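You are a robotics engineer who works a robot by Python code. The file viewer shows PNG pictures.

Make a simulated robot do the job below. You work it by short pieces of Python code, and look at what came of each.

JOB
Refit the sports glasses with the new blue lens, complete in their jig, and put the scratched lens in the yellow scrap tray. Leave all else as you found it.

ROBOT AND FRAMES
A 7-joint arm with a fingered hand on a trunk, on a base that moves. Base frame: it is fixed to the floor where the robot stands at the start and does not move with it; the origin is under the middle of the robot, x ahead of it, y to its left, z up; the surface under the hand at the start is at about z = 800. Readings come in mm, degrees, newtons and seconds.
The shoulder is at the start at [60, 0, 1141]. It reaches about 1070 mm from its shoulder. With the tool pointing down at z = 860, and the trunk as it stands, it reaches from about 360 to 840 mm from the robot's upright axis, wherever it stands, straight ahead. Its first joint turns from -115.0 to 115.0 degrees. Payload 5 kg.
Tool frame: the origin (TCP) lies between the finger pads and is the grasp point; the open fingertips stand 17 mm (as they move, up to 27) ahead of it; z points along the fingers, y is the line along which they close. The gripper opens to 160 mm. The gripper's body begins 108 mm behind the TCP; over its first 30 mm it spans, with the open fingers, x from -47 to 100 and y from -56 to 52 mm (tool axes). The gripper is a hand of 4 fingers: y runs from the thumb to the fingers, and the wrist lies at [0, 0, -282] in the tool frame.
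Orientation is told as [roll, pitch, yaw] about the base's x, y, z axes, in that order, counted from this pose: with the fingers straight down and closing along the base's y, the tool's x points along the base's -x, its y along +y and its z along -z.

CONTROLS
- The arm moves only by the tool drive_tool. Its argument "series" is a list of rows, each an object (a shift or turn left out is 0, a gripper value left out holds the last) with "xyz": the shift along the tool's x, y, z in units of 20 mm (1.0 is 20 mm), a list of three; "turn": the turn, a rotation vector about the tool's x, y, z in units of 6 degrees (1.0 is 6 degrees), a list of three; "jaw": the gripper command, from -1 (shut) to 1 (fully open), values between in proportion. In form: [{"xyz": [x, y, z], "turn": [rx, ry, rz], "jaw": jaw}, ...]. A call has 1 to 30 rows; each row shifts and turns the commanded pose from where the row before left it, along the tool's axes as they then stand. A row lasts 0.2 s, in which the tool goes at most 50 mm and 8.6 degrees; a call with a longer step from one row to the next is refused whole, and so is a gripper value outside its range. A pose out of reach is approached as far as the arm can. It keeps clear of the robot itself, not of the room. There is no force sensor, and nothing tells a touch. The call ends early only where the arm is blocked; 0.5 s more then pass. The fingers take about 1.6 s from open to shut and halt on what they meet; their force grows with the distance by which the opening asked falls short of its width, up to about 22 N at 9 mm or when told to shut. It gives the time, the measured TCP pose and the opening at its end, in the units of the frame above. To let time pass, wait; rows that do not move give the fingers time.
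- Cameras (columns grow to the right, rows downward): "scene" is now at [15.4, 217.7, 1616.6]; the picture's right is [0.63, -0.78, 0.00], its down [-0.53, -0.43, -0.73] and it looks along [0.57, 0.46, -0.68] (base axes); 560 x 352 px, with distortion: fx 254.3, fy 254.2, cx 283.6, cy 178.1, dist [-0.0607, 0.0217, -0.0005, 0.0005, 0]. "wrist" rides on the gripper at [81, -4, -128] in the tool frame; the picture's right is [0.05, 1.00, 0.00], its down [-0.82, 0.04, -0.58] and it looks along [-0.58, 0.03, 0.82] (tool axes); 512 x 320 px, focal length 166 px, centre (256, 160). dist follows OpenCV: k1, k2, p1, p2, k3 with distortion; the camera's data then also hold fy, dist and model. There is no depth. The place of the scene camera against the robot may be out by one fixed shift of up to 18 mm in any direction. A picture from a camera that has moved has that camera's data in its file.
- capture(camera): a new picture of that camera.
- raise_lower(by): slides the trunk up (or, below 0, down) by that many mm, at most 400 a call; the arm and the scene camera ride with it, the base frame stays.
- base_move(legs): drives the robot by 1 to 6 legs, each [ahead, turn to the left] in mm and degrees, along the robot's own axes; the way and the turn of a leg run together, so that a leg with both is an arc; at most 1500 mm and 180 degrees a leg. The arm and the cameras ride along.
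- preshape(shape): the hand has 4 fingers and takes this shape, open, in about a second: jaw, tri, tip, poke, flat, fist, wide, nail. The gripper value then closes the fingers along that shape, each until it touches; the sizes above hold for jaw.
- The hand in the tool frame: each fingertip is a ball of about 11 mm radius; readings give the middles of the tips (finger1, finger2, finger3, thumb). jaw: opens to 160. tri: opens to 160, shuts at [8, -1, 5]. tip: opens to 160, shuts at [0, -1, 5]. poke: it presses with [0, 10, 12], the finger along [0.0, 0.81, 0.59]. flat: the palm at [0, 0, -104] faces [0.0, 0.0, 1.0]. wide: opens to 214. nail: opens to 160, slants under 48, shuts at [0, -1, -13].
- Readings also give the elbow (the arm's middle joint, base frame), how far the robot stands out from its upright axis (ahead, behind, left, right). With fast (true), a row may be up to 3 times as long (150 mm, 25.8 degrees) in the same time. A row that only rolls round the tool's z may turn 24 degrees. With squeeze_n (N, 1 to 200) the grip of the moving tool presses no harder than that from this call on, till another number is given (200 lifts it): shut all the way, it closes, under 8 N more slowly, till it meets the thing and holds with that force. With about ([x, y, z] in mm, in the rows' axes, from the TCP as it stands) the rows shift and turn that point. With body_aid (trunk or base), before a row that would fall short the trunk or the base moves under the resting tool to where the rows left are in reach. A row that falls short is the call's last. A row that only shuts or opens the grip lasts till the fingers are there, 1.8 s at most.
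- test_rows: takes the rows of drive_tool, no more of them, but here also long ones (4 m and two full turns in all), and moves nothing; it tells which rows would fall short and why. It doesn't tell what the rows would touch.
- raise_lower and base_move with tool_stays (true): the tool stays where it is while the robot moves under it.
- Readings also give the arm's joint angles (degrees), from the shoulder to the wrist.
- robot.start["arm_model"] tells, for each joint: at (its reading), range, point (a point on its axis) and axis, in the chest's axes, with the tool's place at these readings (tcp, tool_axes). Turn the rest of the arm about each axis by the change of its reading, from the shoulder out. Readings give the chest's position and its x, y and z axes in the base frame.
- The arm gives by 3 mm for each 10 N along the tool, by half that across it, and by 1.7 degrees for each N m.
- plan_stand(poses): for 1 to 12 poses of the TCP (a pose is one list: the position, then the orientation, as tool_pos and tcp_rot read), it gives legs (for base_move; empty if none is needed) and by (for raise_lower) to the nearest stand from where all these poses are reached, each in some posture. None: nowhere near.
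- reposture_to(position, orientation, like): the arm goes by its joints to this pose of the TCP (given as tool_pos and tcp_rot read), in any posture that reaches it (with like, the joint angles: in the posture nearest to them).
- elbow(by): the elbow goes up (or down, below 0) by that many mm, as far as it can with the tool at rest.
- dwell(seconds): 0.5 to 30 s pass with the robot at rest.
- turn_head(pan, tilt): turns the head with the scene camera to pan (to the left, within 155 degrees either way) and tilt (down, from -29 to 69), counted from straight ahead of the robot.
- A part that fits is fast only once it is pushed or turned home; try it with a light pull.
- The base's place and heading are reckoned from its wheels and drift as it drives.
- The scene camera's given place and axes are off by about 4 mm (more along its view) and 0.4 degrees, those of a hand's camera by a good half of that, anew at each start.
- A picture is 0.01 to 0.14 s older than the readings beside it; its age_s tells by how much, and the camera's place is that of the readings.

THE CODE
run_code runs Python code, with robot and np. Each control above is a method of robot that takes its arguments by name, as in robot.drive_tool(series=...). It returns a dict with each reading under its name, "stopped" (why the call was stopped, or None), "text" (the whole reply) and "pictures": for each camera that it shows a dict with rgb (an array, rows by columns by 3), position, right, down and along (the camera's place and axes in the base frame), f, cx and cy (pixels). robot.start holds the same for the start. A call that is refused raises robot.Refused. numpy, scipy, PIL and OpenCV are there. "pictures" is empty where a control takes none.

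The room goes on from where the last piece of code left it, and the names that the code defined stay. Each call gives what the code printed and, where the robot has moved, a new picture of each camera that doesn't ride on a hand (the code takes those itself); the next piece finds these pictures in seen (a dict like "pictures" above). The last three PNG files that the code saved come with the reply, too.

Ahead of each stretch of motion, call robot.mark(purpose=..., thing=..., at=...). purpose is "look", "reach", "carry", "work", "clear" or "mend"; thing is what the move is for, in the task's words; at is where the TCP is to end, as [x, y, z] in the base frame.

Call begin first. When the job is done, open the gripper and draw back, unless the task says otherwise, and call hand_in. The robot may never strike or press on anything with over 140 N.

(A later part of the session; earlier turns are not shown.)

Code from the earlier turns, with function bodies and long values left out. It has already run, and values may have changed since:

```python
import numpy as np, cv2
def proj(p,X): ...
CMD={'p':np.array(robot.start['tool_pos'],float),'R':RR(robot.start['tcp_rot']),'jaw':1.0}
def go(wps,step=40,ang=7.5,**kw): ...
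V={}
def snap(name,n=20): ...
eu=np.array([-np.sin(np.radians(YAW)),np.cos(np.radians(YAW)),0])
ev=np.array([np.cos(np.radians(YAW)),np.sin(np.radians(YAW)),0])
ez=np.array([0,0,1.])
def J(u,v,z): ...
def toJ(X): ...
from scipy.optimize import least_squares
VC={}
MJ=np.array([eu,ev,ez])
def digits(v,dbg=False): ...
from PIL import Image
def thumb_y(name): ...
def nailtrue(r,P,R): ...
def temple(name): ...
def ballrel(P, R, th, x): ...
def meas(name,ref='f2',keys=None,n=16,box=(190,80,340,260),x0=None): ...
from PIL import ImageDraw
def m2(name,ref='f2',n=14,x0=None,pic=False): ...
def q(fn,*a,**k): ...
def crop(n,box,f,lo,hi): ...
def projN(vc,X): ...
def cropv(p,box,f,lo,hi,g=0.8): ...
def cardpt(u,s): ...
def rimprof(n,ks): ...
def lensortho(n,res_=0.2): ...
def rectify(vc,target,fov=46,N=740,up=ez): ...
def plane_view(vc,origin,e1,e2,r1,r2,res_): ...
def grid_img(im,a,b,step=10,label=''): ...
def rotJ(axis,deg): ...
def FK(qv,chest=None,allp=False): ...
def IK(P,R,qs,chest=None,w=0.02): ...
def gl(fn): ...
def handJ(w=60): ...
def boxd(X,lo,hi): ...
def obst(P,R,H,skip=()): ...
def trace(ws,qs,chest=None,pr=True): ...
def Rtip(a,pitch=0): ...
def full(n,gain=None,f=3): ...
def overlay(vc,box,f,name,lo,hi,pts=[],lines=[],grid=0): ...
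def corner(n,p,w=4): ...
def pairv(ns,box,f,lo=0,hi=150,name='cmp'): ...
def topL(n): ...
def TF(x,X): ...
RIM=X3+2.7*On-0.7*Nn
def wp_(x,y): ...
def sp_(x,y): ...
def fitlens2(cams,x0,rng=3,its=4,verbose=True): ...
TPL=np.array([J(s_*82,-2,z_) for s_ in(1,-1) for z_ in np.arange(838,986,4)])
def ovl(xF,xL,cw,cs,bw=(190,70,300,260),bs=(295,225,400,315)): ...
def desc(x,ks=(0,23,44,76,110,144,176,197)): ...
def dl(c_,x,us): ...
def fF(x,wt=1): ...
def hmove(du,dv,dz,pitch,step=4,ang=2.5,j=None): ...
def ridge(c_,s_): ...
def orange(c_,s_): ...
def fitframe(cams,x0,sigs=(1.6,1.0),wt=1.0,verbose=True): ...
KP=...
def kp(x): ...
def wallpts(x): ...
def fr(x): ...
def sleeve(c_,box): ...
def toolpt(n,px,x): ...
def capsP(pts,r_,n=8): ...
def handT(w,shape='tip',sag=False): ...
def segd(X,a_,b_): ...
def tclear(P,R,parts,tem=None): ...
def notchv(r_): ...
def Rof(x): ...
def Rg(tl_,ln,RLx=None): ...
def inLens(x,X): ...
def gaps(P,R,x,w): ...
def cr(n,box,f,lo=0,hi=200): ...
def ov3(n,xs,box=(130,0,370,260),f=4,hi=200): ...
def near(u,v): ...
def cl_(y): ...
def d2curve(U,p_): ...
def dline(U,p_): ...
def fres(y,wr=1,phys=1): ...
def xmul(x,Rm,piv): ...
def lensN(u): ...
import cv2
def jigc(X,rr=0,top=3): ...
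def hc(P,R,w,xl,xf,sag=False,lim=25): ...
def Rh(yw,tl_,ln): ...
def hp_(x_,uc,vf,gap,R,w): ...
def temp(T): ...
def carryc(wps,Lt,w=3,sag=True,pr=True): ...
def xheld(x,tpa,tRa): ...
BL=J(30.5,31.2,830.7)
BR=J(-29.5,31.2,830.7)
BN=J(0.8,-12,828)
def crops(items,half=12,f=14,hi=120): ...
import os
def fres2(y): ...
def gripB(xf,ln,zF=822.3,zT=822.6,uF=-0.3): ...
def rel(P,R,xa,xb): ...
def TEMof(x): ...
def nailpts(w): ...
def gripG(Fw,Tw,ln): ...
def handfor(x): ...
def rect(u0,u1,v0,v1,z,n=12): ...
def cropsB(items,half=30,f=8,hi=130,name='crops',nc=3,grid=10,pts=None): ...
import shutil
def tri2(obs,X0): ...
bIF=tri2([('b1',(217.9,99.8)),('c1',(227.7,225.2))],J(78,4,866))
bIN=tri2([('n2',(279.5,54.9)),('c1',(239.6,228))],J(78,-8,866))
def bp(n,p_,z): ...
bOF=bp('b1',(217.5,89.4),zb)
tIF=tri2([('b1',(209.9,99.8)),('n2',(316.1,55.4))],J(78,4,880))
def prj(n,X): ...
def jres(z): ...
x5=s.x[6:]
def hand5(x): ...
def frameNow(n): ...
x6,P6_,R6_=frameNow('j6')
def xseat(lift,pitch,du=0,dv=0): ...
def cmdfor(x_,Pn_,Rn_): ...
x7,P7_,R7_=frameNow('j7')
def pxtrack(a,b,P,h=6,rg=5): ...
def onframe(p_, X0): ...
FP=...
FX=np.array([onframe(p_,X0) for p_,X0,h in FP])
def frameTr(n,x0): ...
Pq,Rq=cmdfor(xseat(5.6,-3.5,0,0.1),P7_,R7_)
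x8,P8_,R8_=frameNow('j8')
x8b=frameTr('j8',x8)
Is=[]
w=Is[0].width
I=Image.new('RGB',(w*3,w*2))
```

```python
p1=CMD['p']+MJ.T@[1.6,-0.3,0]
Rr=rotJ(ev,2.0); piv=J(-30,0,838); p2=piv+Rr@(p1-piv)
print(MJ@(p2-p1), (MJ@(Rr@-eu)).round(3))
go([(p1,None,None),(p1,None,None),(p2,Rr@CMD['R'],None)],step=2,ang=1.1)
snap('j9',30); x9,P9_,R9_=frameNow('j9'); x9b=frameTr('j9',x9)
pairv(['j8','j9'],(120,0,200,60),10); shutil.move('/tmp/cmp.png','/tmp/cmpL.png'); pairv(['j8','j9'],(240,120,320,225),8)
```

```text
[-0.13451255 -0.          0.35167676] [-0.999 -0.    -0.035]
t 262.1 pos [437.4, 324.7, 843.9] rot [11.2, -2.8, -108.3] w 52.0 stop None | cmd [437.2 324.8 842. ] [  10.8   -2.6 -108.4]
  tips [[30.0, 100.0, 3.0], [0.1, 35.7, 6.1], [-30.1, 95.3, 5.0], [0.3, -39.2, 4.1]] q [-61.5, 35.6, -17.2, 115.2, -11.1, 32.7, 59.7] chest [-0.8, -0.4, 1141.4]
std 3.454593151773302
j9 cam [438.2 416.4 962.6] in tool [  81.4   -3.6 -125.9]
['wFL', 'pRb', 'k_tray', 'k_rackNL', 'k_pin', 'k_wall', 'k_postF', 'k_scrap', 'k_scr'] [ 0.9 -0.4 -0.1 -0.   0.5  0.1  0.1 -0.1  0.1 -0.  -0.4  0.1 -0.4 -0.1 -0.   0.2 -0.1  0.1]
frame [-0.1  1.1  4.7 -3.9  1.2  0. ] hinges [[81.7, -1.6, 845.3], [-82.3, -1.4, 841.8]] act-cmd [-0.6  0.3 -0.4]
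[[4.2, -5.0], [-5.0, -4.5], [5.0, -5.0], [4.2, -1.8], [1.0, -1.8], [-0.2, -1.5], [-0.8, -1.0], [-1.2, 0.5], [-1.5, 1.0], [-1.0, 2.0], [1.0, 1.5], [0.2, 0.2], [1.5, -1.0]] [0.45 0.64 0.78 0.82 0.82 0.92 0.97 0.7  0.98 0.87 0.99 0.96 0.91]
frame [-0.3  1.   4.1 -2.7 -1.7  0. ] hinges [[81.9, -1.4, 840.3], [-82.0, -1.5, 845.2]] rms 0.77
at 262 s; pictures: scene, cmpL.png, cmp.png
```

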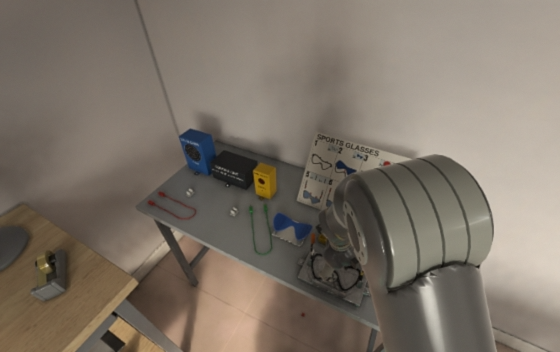

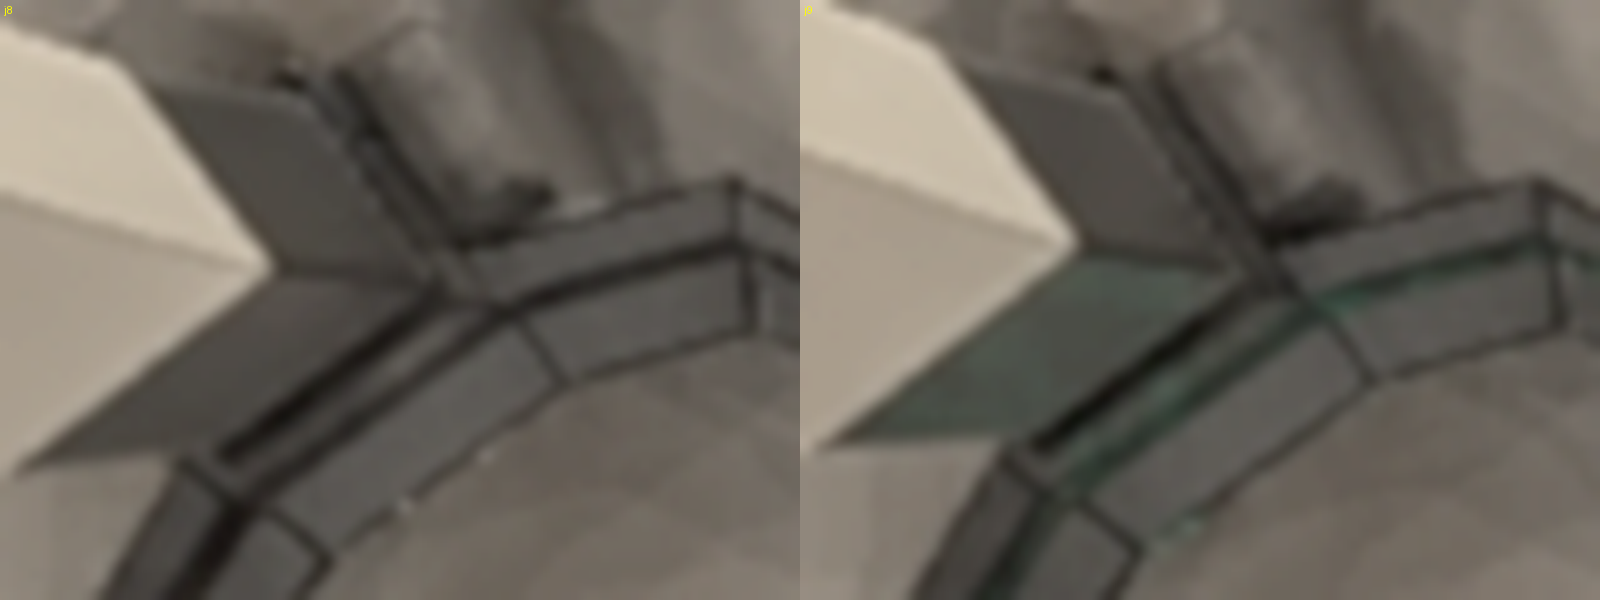

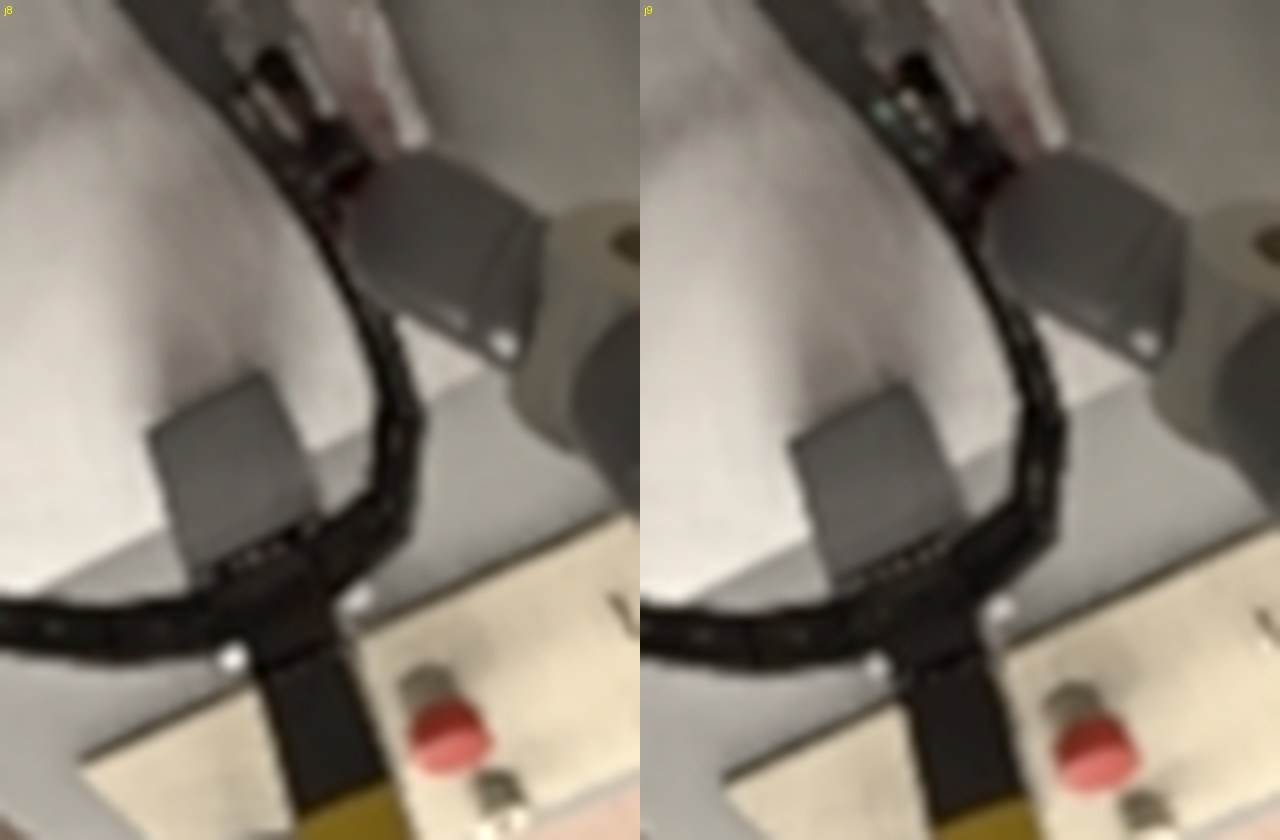

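```python
Is=[]
for n,x_ in (('j6',x6),('j8b',x8b),('j9',x9b),('a1',np.zeros(6)),('b1',np.zeros(6)),('a5',np.zeros(6))):
    c_=prj(n,J(-82,-2,848)).round().astype(int)
    Ls=[TF(x_,np.array([J(a,b,z) for z in np.arange(849,854,1.)])) for a,b in ((-79,-8.5),(-85.5,4.8))]
    Is.append(overlay(VC[n],(c_[0]-17,c_[1]-17,c_[0]+17,c_[1]+17),16,'tmp',5,190,[J(-79,-14,810),J(-79,9.5,810),J(-92,-14,848),J(-92,9.5,848),J(-79,-14,841),J(-79,9.5,841)],Ls,grid=5))
w=Is[0].width; I=Image.new('RGB',(w*3,w*2))
for i,a in enumerate(Is): I.paste(a,((i%3)*w,(i//3)*w))
os.remove('/tmp/tmp.png'); I.save('/tmp/crops.png')
cropsB([(n,J(-84,-2,845)) for n in ('j2','j3','j4','h6','h7','i2','i3','h5')],half=20,f=10,nc=4,hi=190,grid=5,name='posts',pts=lambda n:[J(a,b,848) for a,b in((-79,-14),(-79,-9),(-79,5),(-79,9.5),(-86,-9),(-86,5),(-92,-14),(-92,9.5))])
```

```text
at 262 s; pictures: crops.png, posts.png
```

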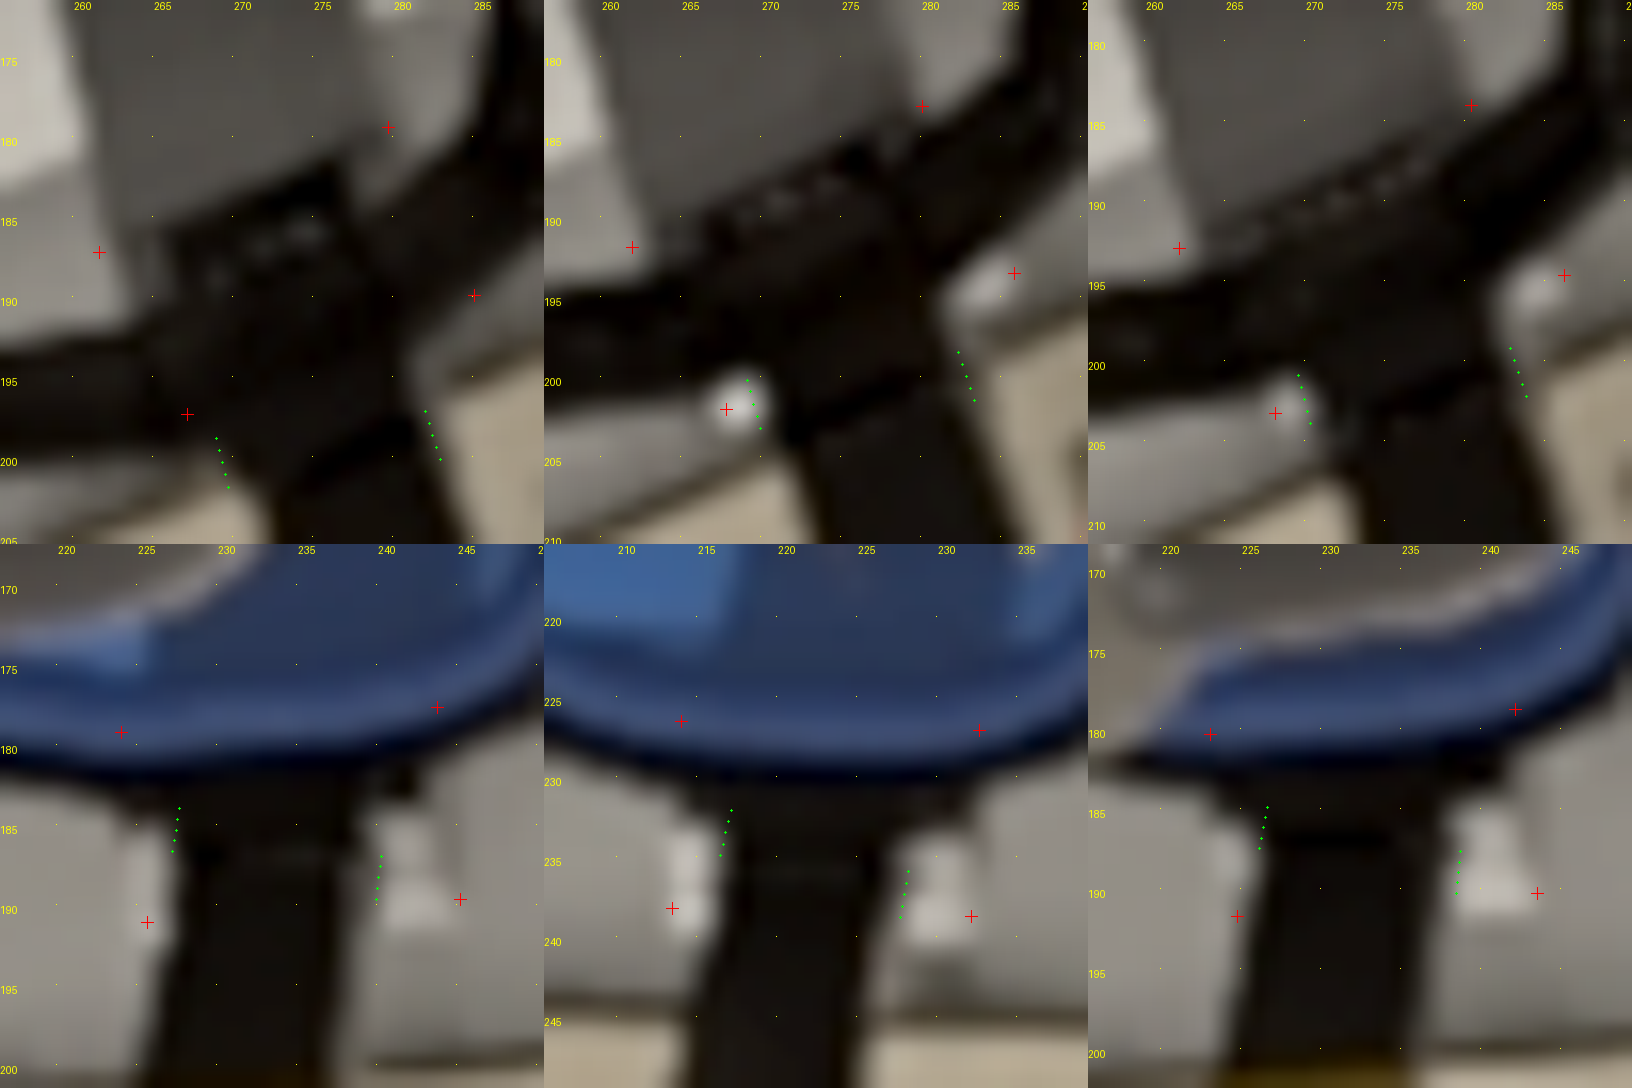

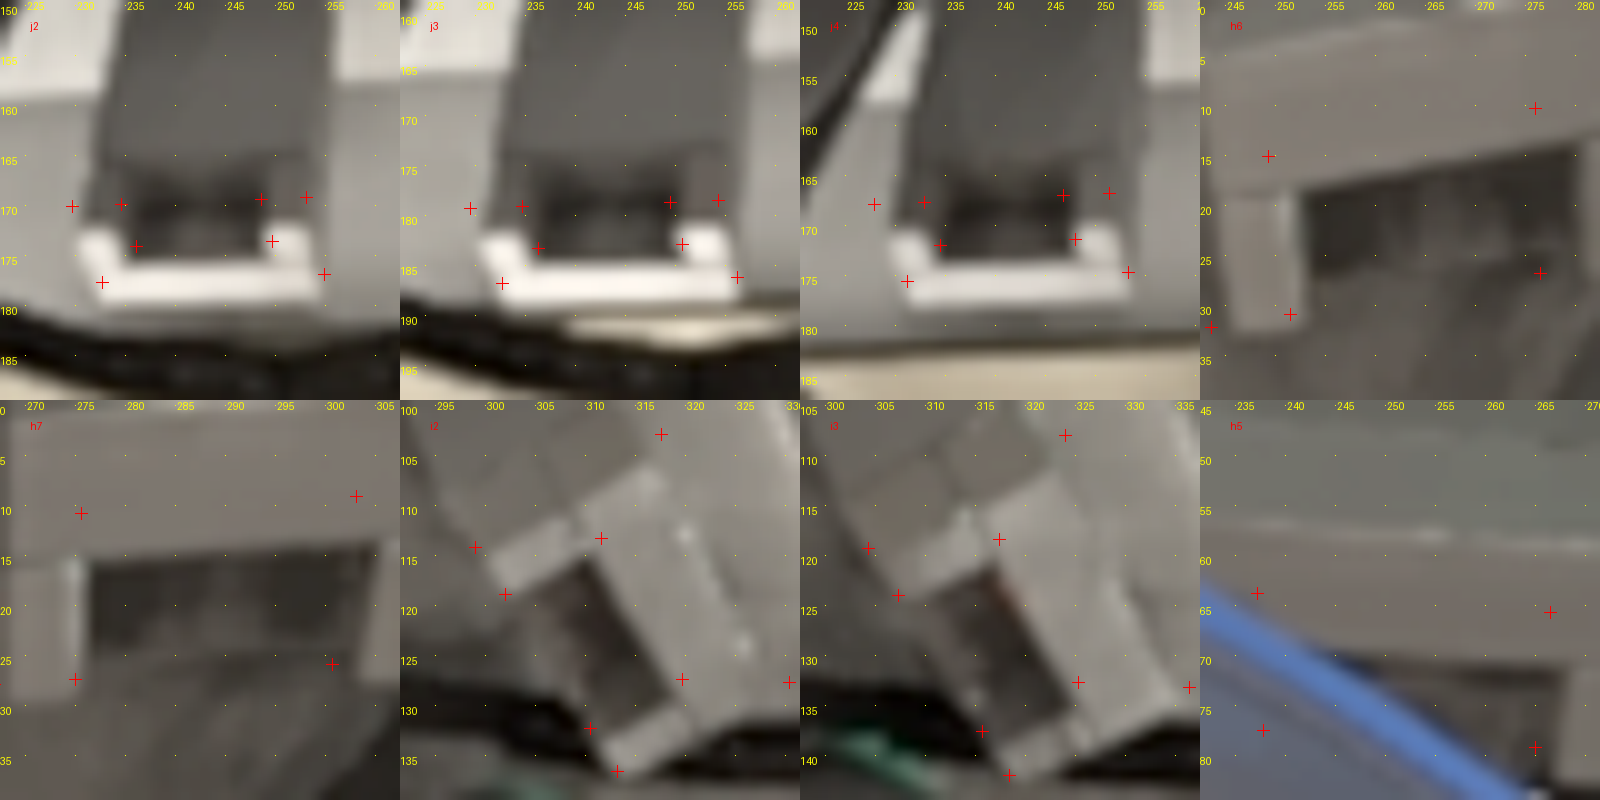

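```python
def vz(n,u,v0,v1,z0,z1,f=12,lo=5,hi=120):
    vs=np.arange(v0,v1,1/f); zs=np.arange(z1,z0,-1/f); G=J(u,0,0)+vs[None,:,None]*ev+zs[:,None,None]*ez
    A=proj(VC[n],G.reshape(-1,3)).reshape(G.shape[:2]+(2,)).astype(np.float32); im=cv2.remap(VC[n]['rgb'].astype(np.float32),A[...,0],A[...,1],cv2.INTER_CUBIC)
    I=Image.fromarray((np.clip((im-lo)/(hi-lo),0,1)**0.7*255).astype('uint8')); d=ImageDraw.Draw(I)
    for z in range(int(z0),int(z1),5):
        d.text((0,(z1-z)*f-5),str(z),fill=(255,0,0))
        for v_ in range(int(v0),int(v1),5): d.point(((v_-v0)*f,(z1-z)*f),fill=(255,255,0)); d.point(((v_-v0)*f+1,(z1-z)*f),fill=(255,255,0))
    for v_ in range(int(v0),int(v1),5): d.text(((v_-v0)*f,0),str(v_),fill=(255,0,0))
    d.text((40,20),n,fill=(0,255,0)); return I
Is=[vz(n,-78,-25,20,830,880,f=9) for n in ('j3','j6','j7','j8b','j9','a1','b1','a5')]
w,h=Is[0].size; I=Image.new('RGB',(w*4,h*2))
for i,a in enumerate(Is): I.paste(a,((i%4)*w,(i//4)*h))
I.save('/tmp/crops.png')
```

```text
at 262 s; pictures: crops.png
```

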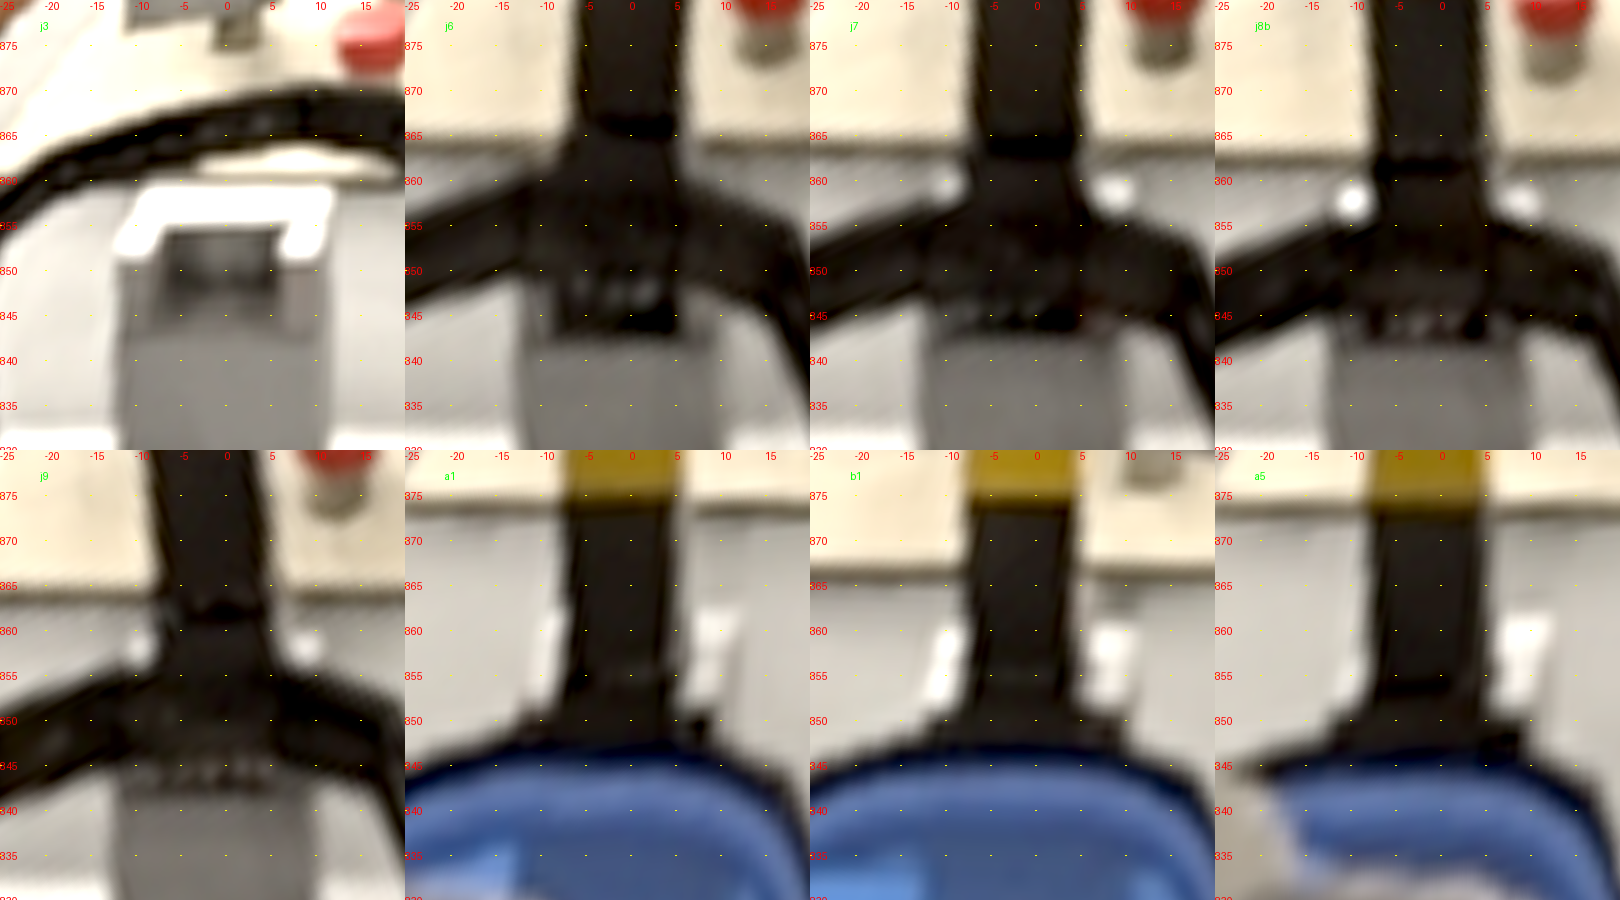

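```python
robot.mark(purpose='clear',thing='frame of the glasses',at=CMD['p'].round().tolist())
go([(CMD['p'],None,56/80-1),(CMD['p'],None,62/80-1),(CMD['p'],None,62/80-1),(CMD['p'],None,62/80-1)])
snap('j10',30); x10,P10_,R10_=frameNow('j10')
Is=[vz(n,-78,-25,20,830,880,f=10) for n in ('j9','j10','a1')]
w,h=Is[0].size; I=Image.new('RGB',(w*3,h))
for i,a in enumerate(Is): I.paste(a,(i*w,0))
I.save('/tmp/crops.png')
z6=np.zeros(6)
overlay(VC['j10'],(60,0,360,260),4,'ov',0,170,[BL,BR,BN,bIF,bIN,bOF,tIF],[RIM[::2],TPL])
```

```text
t 263.7 pos [438.6, 327.2, 843.0] rot [10.9, -2.4, -108.3] w 61.2 stop None | cmd [437.2 324.8 842. ] [  10.8   -2.6 -108.4]
  tips [[29.7, 122.9, -13.5], [-0.2, 40.9, 5.6], [-29.9, 123.1, -14.3], [0.2, -43.2, 4.0]] q [-61.2, 35.6, -16.9, 115.2, -10.8, 32.6, 59.5] chest [-0.6, -0.2, 1141.5]
std 3.6613146085007653
j10 cam [438.7 417.5 963.3] in tool [  80.7   -4.3 -126.9]
['wFL', 'pRb', 'k_tray', 'k_rackNL', 'k_pin', 'k_wall', 'k_postF', 'k_scrap', 'k_scr'] [ 0.8 -0.4 -0.2 -0.   0.4  0.1 -0.1  0.   0.4 -0.3 -0.4  0.3 -0.5 -0.   0.1  0.2 -0.1 -0.1]
frame [ 1.7  1.7  4.5 -3.8  1.9  0. ] hinges [[83.3, -0.9, 845.9], [-80.6, -0.7, 840.6]] act-cmd [ 1.1  0.9 -0.9]
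at 264 s; pictures: scene, crops.png, ov.png
```

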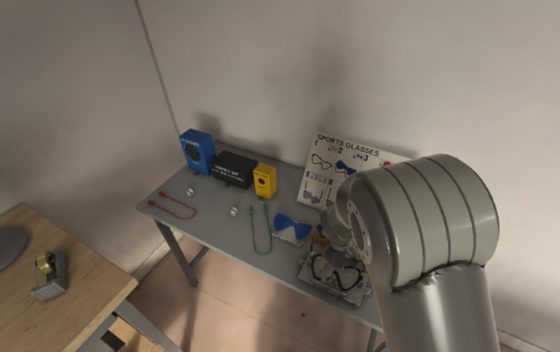

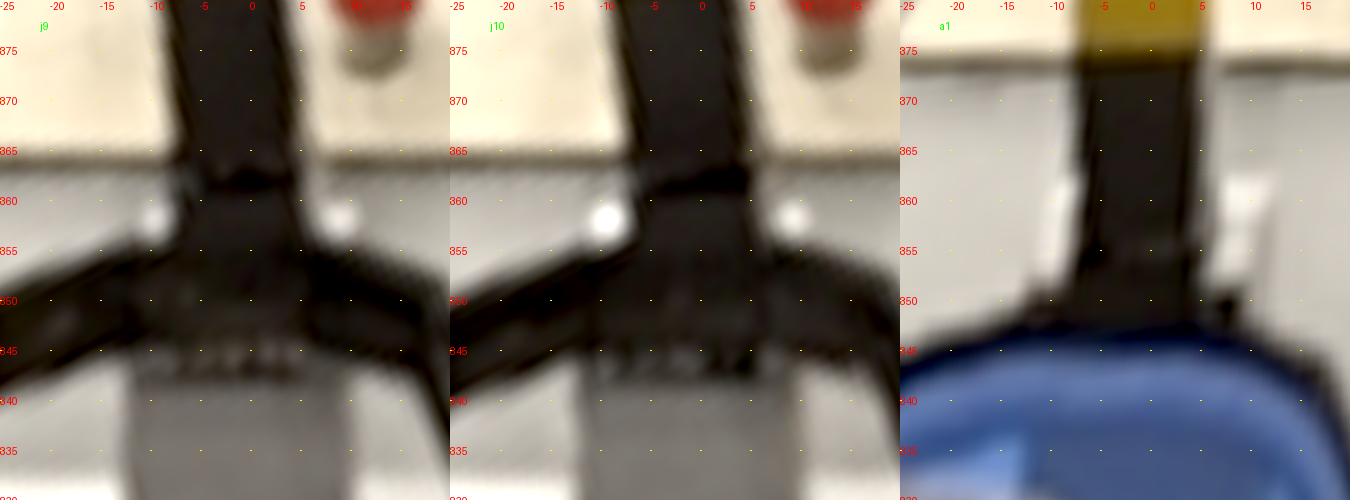

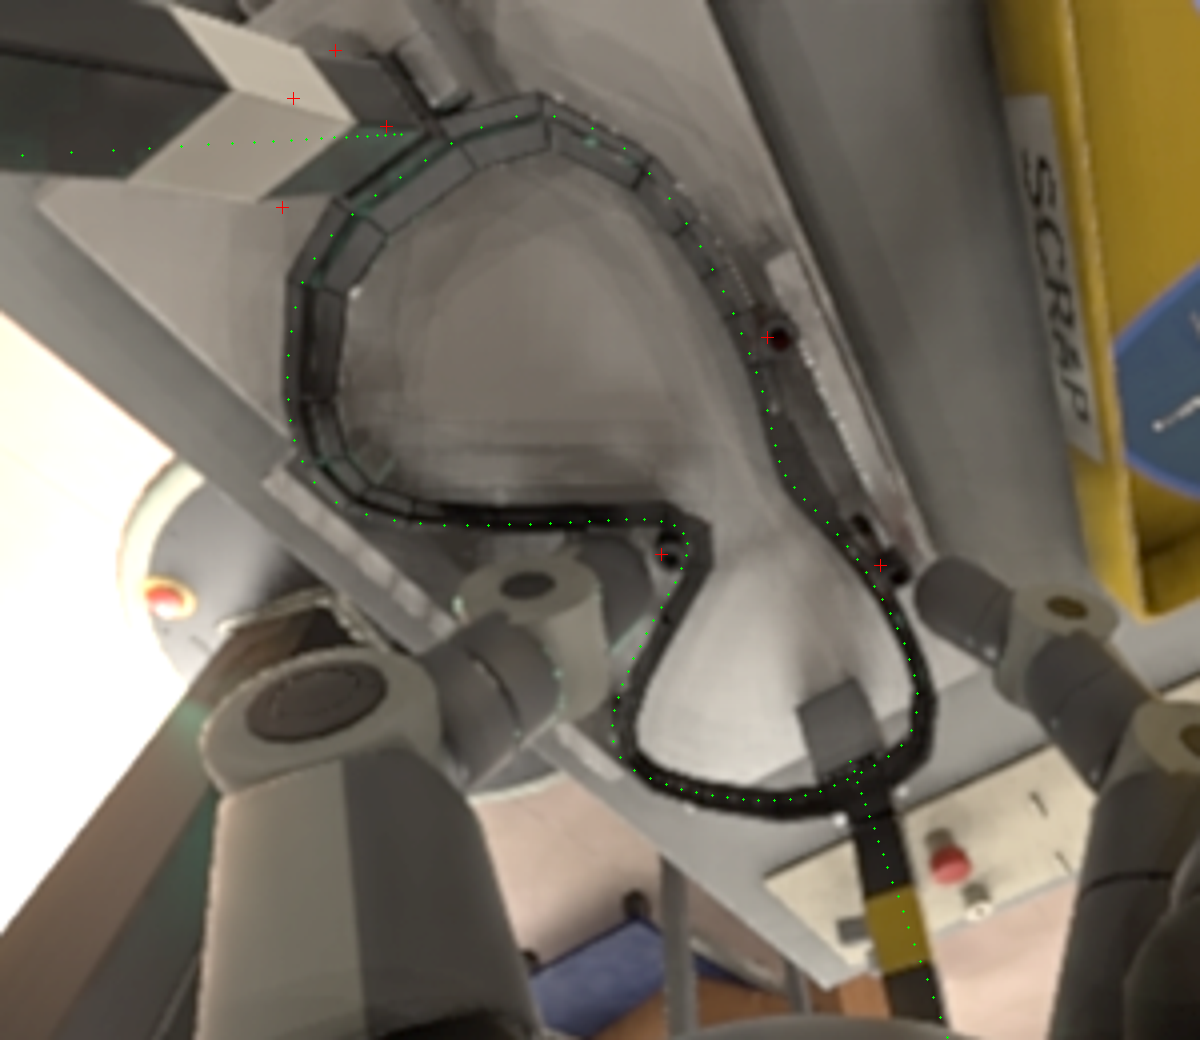

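```python
cropsB([('j10',X_) for X_ in (J(80,0,868),BL,BR,BN,J(46,-54,832),J(-46,-54,832))],half=20,f=13,nc=3,hi=150,grid=5,pts=lambda n:[J(u_,36.6,827.5) for u_ in (40,30,20,-20,-30,-40)])
def frameTr2(n,x0,ref='j5',xr=None):
    # template match with a prediction from x0
    ga=V[ref]['rgb'].astype(np.float32).mean(2); gb=V[n]['rgb'].astype(np.float32).mean(2); x_=np.array(x0,float); xr=x5 if xr is None else xr
    for it in range(2):
        U=[];ok=[]
        for X,(p_,_,h) in zip(FX,FP):
            pa_=prj(ref,TF(xr,X)); pb_=prj(n,TF(x_,X)); rg=3
            s=np.arange(-h,h+.01,.25); s2=np.arange(-h-rg,h+rg+.01,.25)
            ta=cv2.remap(ga,*np.meshgrid((pa_[0]+s).astype('float32'),(pa_[1]+s).astype('float32')),cv2.INTER_CUBIC); tb=cv2.remap(gb,*np.meshgrid((pb_[0]+s2).astype('float32'),(pb_[1]+s2).astype('float32')),cv2.INTER_CUBIC)
            m=cv2.matchTemplate(tb,ta,cv2.TM_CCOEFF_NORMED); _,c,_,(x,y)=cv2.minMaxLoc(m); U.append(pb_+[x*.25-rg,y*.25-rg]); ok.append(c>0.85 and 0<x<24 and 0<y<24)
        U=np.array(U); ok=np.array(ok); ok[7:9]=False
        s=least_squares(lambda y:(proj(VC[n],TF(y,FX[ok]))-U[ok]).ravel(),x_,loss='soft_l1',f_scale=0.3); x_=s.x
    print('frame',x_.round(1),ok.astype(int),'rms',np.sqrt((s.fun**2).mean()).round(2)); 
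    for nm,X in (('blkL bottom',J(82,-1.5,842.5)),('blkR bottom',J(-82,-1.5,842.5)),('bossL bottom far',J(30.5,35,822)),('bossR bottom far',J(-29.5,35,822)),('lobeL',J(46,-54,829)),('lobeR',J(-46,-54,829))): print('  ',nm,(toJ(TF(x_,X)[0])-toJ(X)).round(1))
    return x_
Um=np.array([(149.5,30.3),(124.5,49.5),(135.3,11.3),(117,22),(196.3,29),(254.3,84),(226.8,138.5),(283.8,142.8)]); Xm=np.array([FX[0],FX[1],FX[2],FX[3],FX[4],BL,BN,BR])
s=least_squares(lambda y:(proj(VC['j10'],TF(y,Xm))-Um).ravel(),x9b,loss='soft_l1'); print(s.x.round(1),s.fun.round(1))
x10b=frameTr2('j10',s.x)
```

```text
[-0.7  1.9  1.8 -5.1 -3.1  0.4] [-0.7 -0.7  0.4 -0.3 -0.3  0.8  0.8  0.2 -1.3 -2.3  0.1  0.6  0.7  0.  -0.1  1.2]
frame [-0.8  1.7  3.  -4.4 -3.   0.4] [1 1 1 1 1 1 1 0 0 0 1 1 0] rms 0.2
   blkL bottom [-0.2  0.3 -0.8]
   blkR bottom [0.1 1.1 8. ]
   bossL bottom far [-0.9  2.   4.8]
   bossR bottom far [-0.8  2.3  8. ]
   lobeL [-1.3  1.7 -2.8]
   lobeR [-1.2  2.1  2.1]
at 264 s; pictures: crops.png
```

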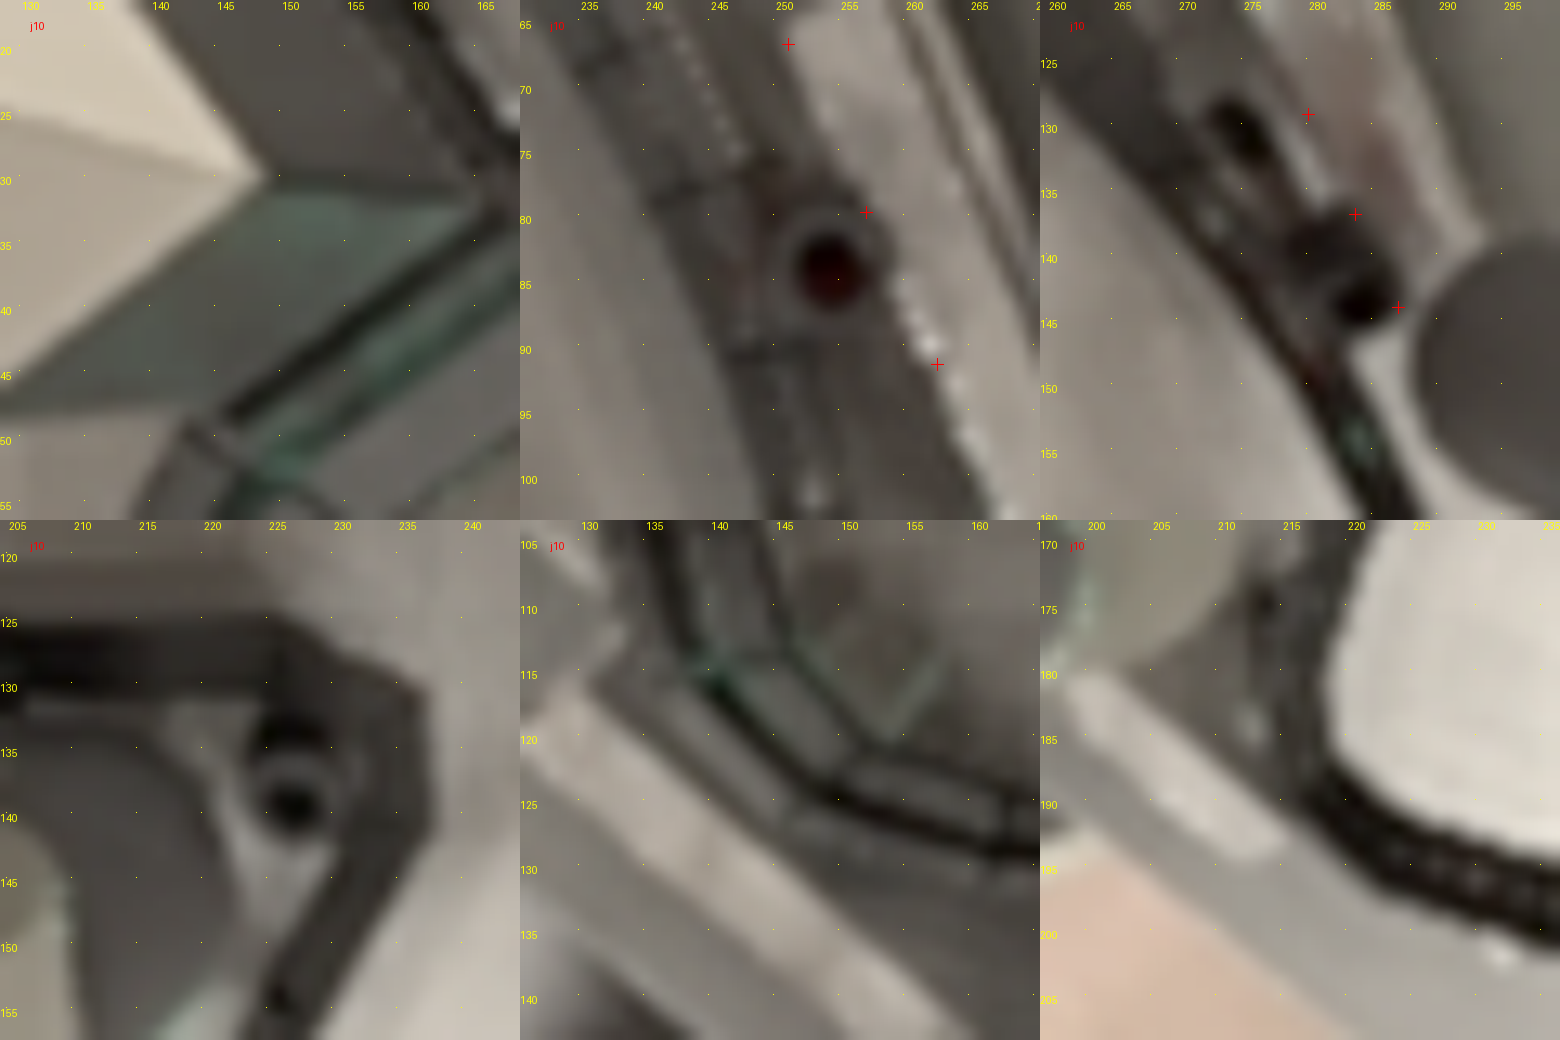

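```python
p_=CMD['p'].copy()
robot.mark(purpose='work',thing='frame back into its jig',at=(p_+MJ.T@[-0.5,-6.3,1]).round().tolist())
go([(p_+MJ.T@[-0.7,-3.2,2.0],None,None,3.5),(p_+MJ.T@[-0.7,-6.5,1.2],None,None,1.2),(p_+MJ.T@[-0.7,-6.5,1.2],None,None)])
snap('j11',20); x11_,P11_,R11_=frameNow('j11'); print(toJ(P11_)-toJ(P10_)); x11b=frameTr2('j11',x10b)
Is=[vz(n,-78,-25,20,830,880,f=10) for n in ('j10','j11','a1')]
w,h=Is[0].size; I=Image.new('RGB',(w*3,h))
for i,a in enumerate(Is): I.paste(a,(i*w,0))
I.save('/tmp/crops.png')
overlay(VC['j11'],(60,0,360,260),4,'ov',0,170,[BL,BR,BN,bIF,bIN,bOF,tIF],[RIM[::2],TPL])
```

```text
t 265.0 pos [431.9, 322.0, 844.1] rot [11.0, -2.3, -108.3] w 61.3 stop None | cmd [431.  322.8 843.2] [  10.8   -2.6 -108.4]
  tips [[30.2, 125.3, -15.4], [-0.2, 40.9, 5.6], [-30.5, 124.8, -14.7], [0.2, -43.2, 4.0]] q [-61.9, 35.0, -17.2, 116.3, -10.9, 32.1, 60.2] chest [-0.6, -0.1, 1141.5]
std 3.143720331198824
j11 cam [431.7 415.2 964.5] in tool [  83.5   -5.3 -127.2]
['pRb', 'k_tray', 'k_wall', 'k_postF', 'k_scr'] [-0.3 -0.   0.6 -0.1  0.   0.1 -0.2 -0.1  0.   0. ]
frame [ 1.5 -5.4  5.4 -3.9  1.8  0.1] hinges [[83.2, -8.3, 846.8], [-80.7, -7.7, 841.7]] act-cmd [ 1.7  0.3 -1.1]
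[-0.14009183 -7.12785107  0.99204482]
frame [-0.3  0.6  1.  -4.1 -0.7 -0. ] [1 0 0 0 0 1 1 0 0 0 1 1 1] rms 1.07
   blkL bottom [-0.2 -0.3  0.5]
   blkR bottom [-0.2 -0.4  2.6]
   bossL bottom far [-0.4  1.   3.9]
   bossR bottom far [-0.4  1.   4.6]
   lobeL [-0.3  0.8 -2.7]
   lobeR [-0.3  0.7 -1.6]
at 265 s; pictures: scene, crops.png, ov.png
```

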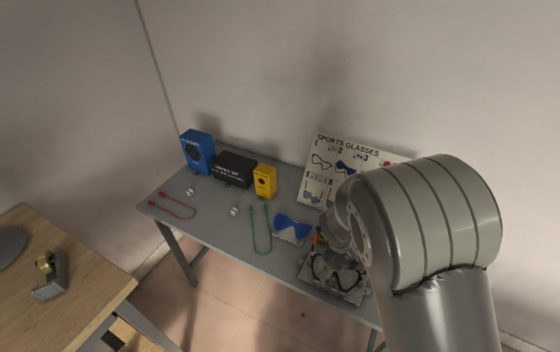

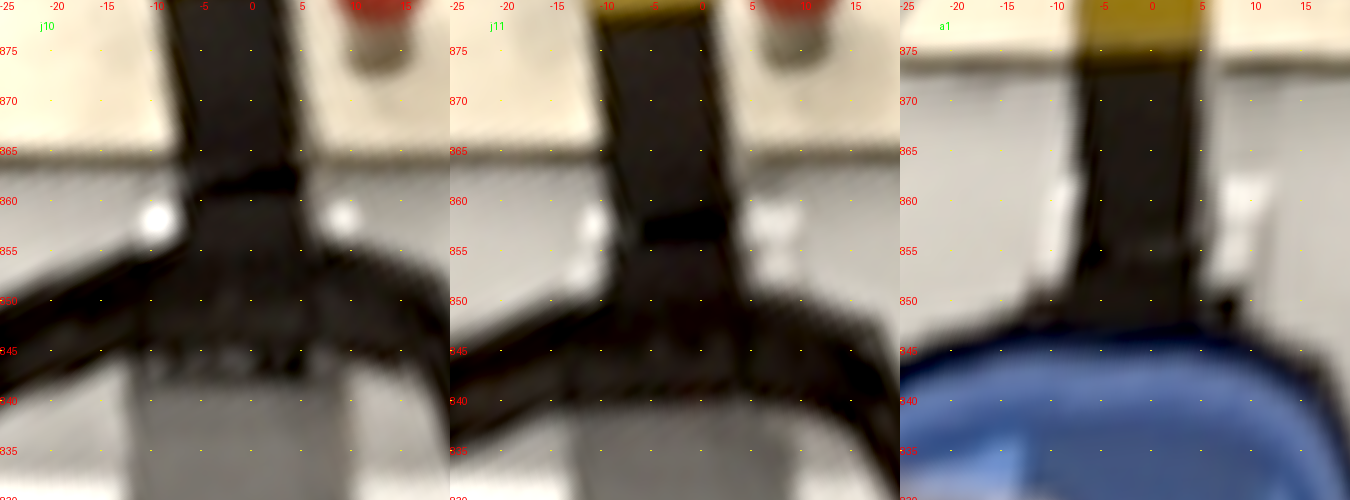

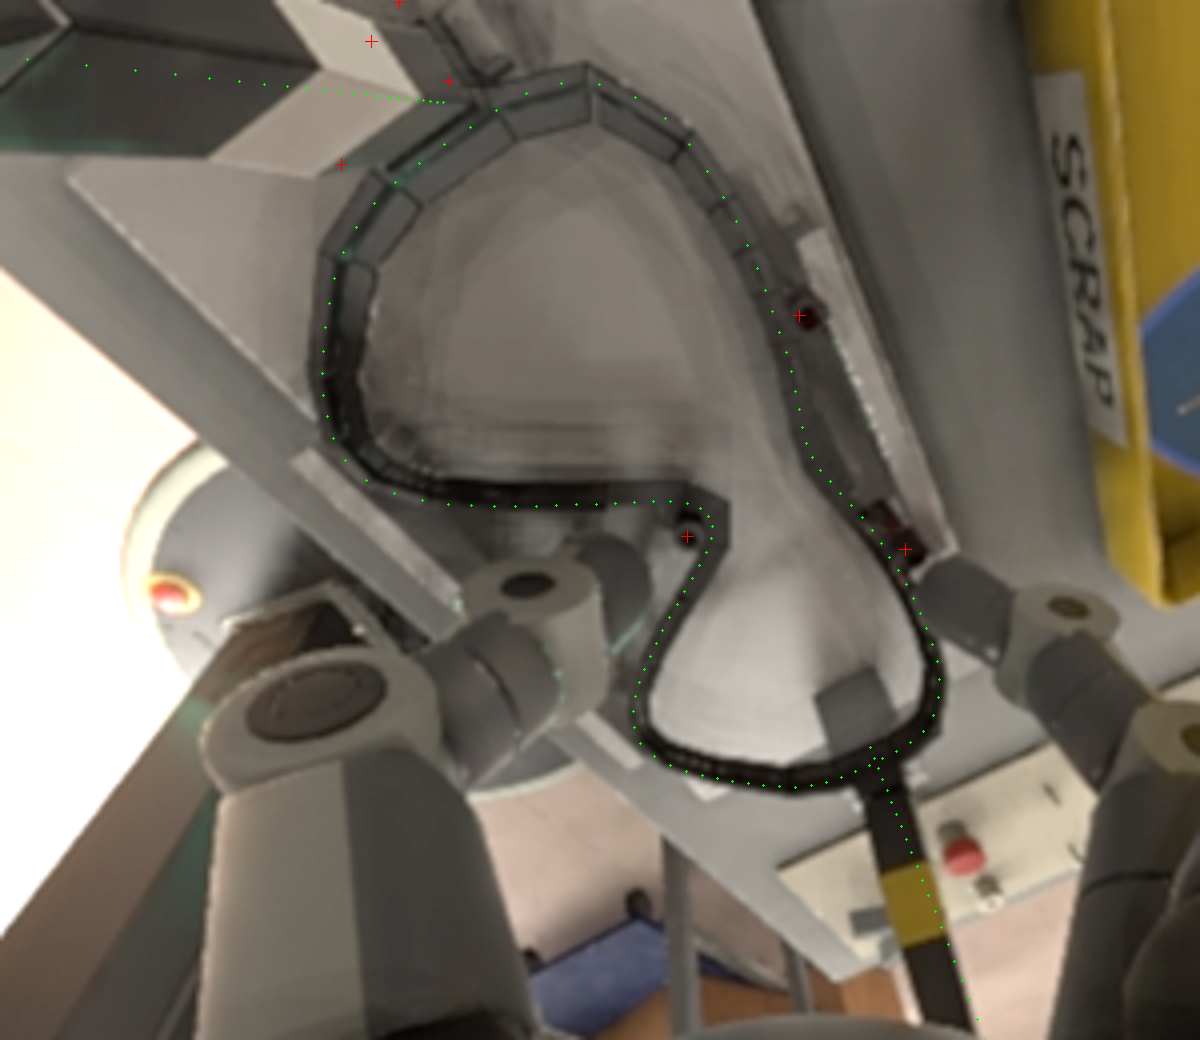

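```python
p_=CMD['p'].copy()
go([(p_+MJ.T@[0,2.5,1],None,None,3),(p_+MJ.T@[0,2.5,9],None,None,8)])
snap('j12',20); x12_,P12_,R12_=frameNow('j12'); print(toJ(P12_)); x12b=frameTr2('j12',x11b*0.6)
Is=[vz(n,-78,-25,20,830,880,f=10) for n in ('j11','j12','a1')]
w,h=Is[0].size; I=Image.new('RGB',(w*3,h))
for i,a in enumerate(Is): I.paste(a,(i*w,0))
I.save('/tmp/crops.png')
overlay(VC['j12'],(60,0,360,260),4,'ov',0,170,[BL,BR,BN,bIF,bIN,bOF,tIF],[RIM[::2],TPL])
```

```text
t 265.9 pos [435.4, 324.3, 852.8] rot [10.8, -2.5, -108.4] w 61.9 stop None | cmd [433.5 323.3 852.2] [  10.8   -2.6 -108.4]
  tips [[30.2, 125.3, -15.4], [0.4, 41.8, 5.7], [-30.5, 124.8, -14.7], [0.2, -43.2, 4.0]] q [-61.8, 34.1, -17.3, 116.0, -11.3, 33.4, 59.4] chest [-0.5, -0.1, 1141.5]
std 3.7247259696208994
j12 cam [436.1 415.2 974.1] in tool [  81.1   -4.1 -128. ]
['wFL', 'pRb', 'k_tray', 'k_wall', 'k_postF', 'k_scrap', 'k_scr'] [ 1.3 -0.2 -0.1 -0.1  0.1  0.1 -0.1  0.5 -0.3  0.  -0.1  0.1  0.1 -0.2]
frame [ 0.8 -3.  14.8 -3.7  1.8 -0.1] hinges [[82.4, -5.5, 856.2], [-81.5, -5.6, 851.0]] act-cmd [ 0.9  0.2 -0.7]
[-19.79885353   2.26922575 851.50870539]
frame [ 0.5  0.4  2.2 -3.8  0.1 -0.6] [1 0 1 1 0 1 0 0 0 1 1 1 0] rms 0.37
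   blkL bottom [0.4 0.4 2.8]
   blkR bottom [ 0.4 -1.3  2.6]
   bossL bottom far [0.  1.1 5.2]
   bossR bottom far [0.  0.5 5.2]
   lobeL [ 1.   1.  -0.7]
   lobeR [ 1.   0.1 -0.8]
at 266 s; pictures: scene, crops.png, ov.png
```

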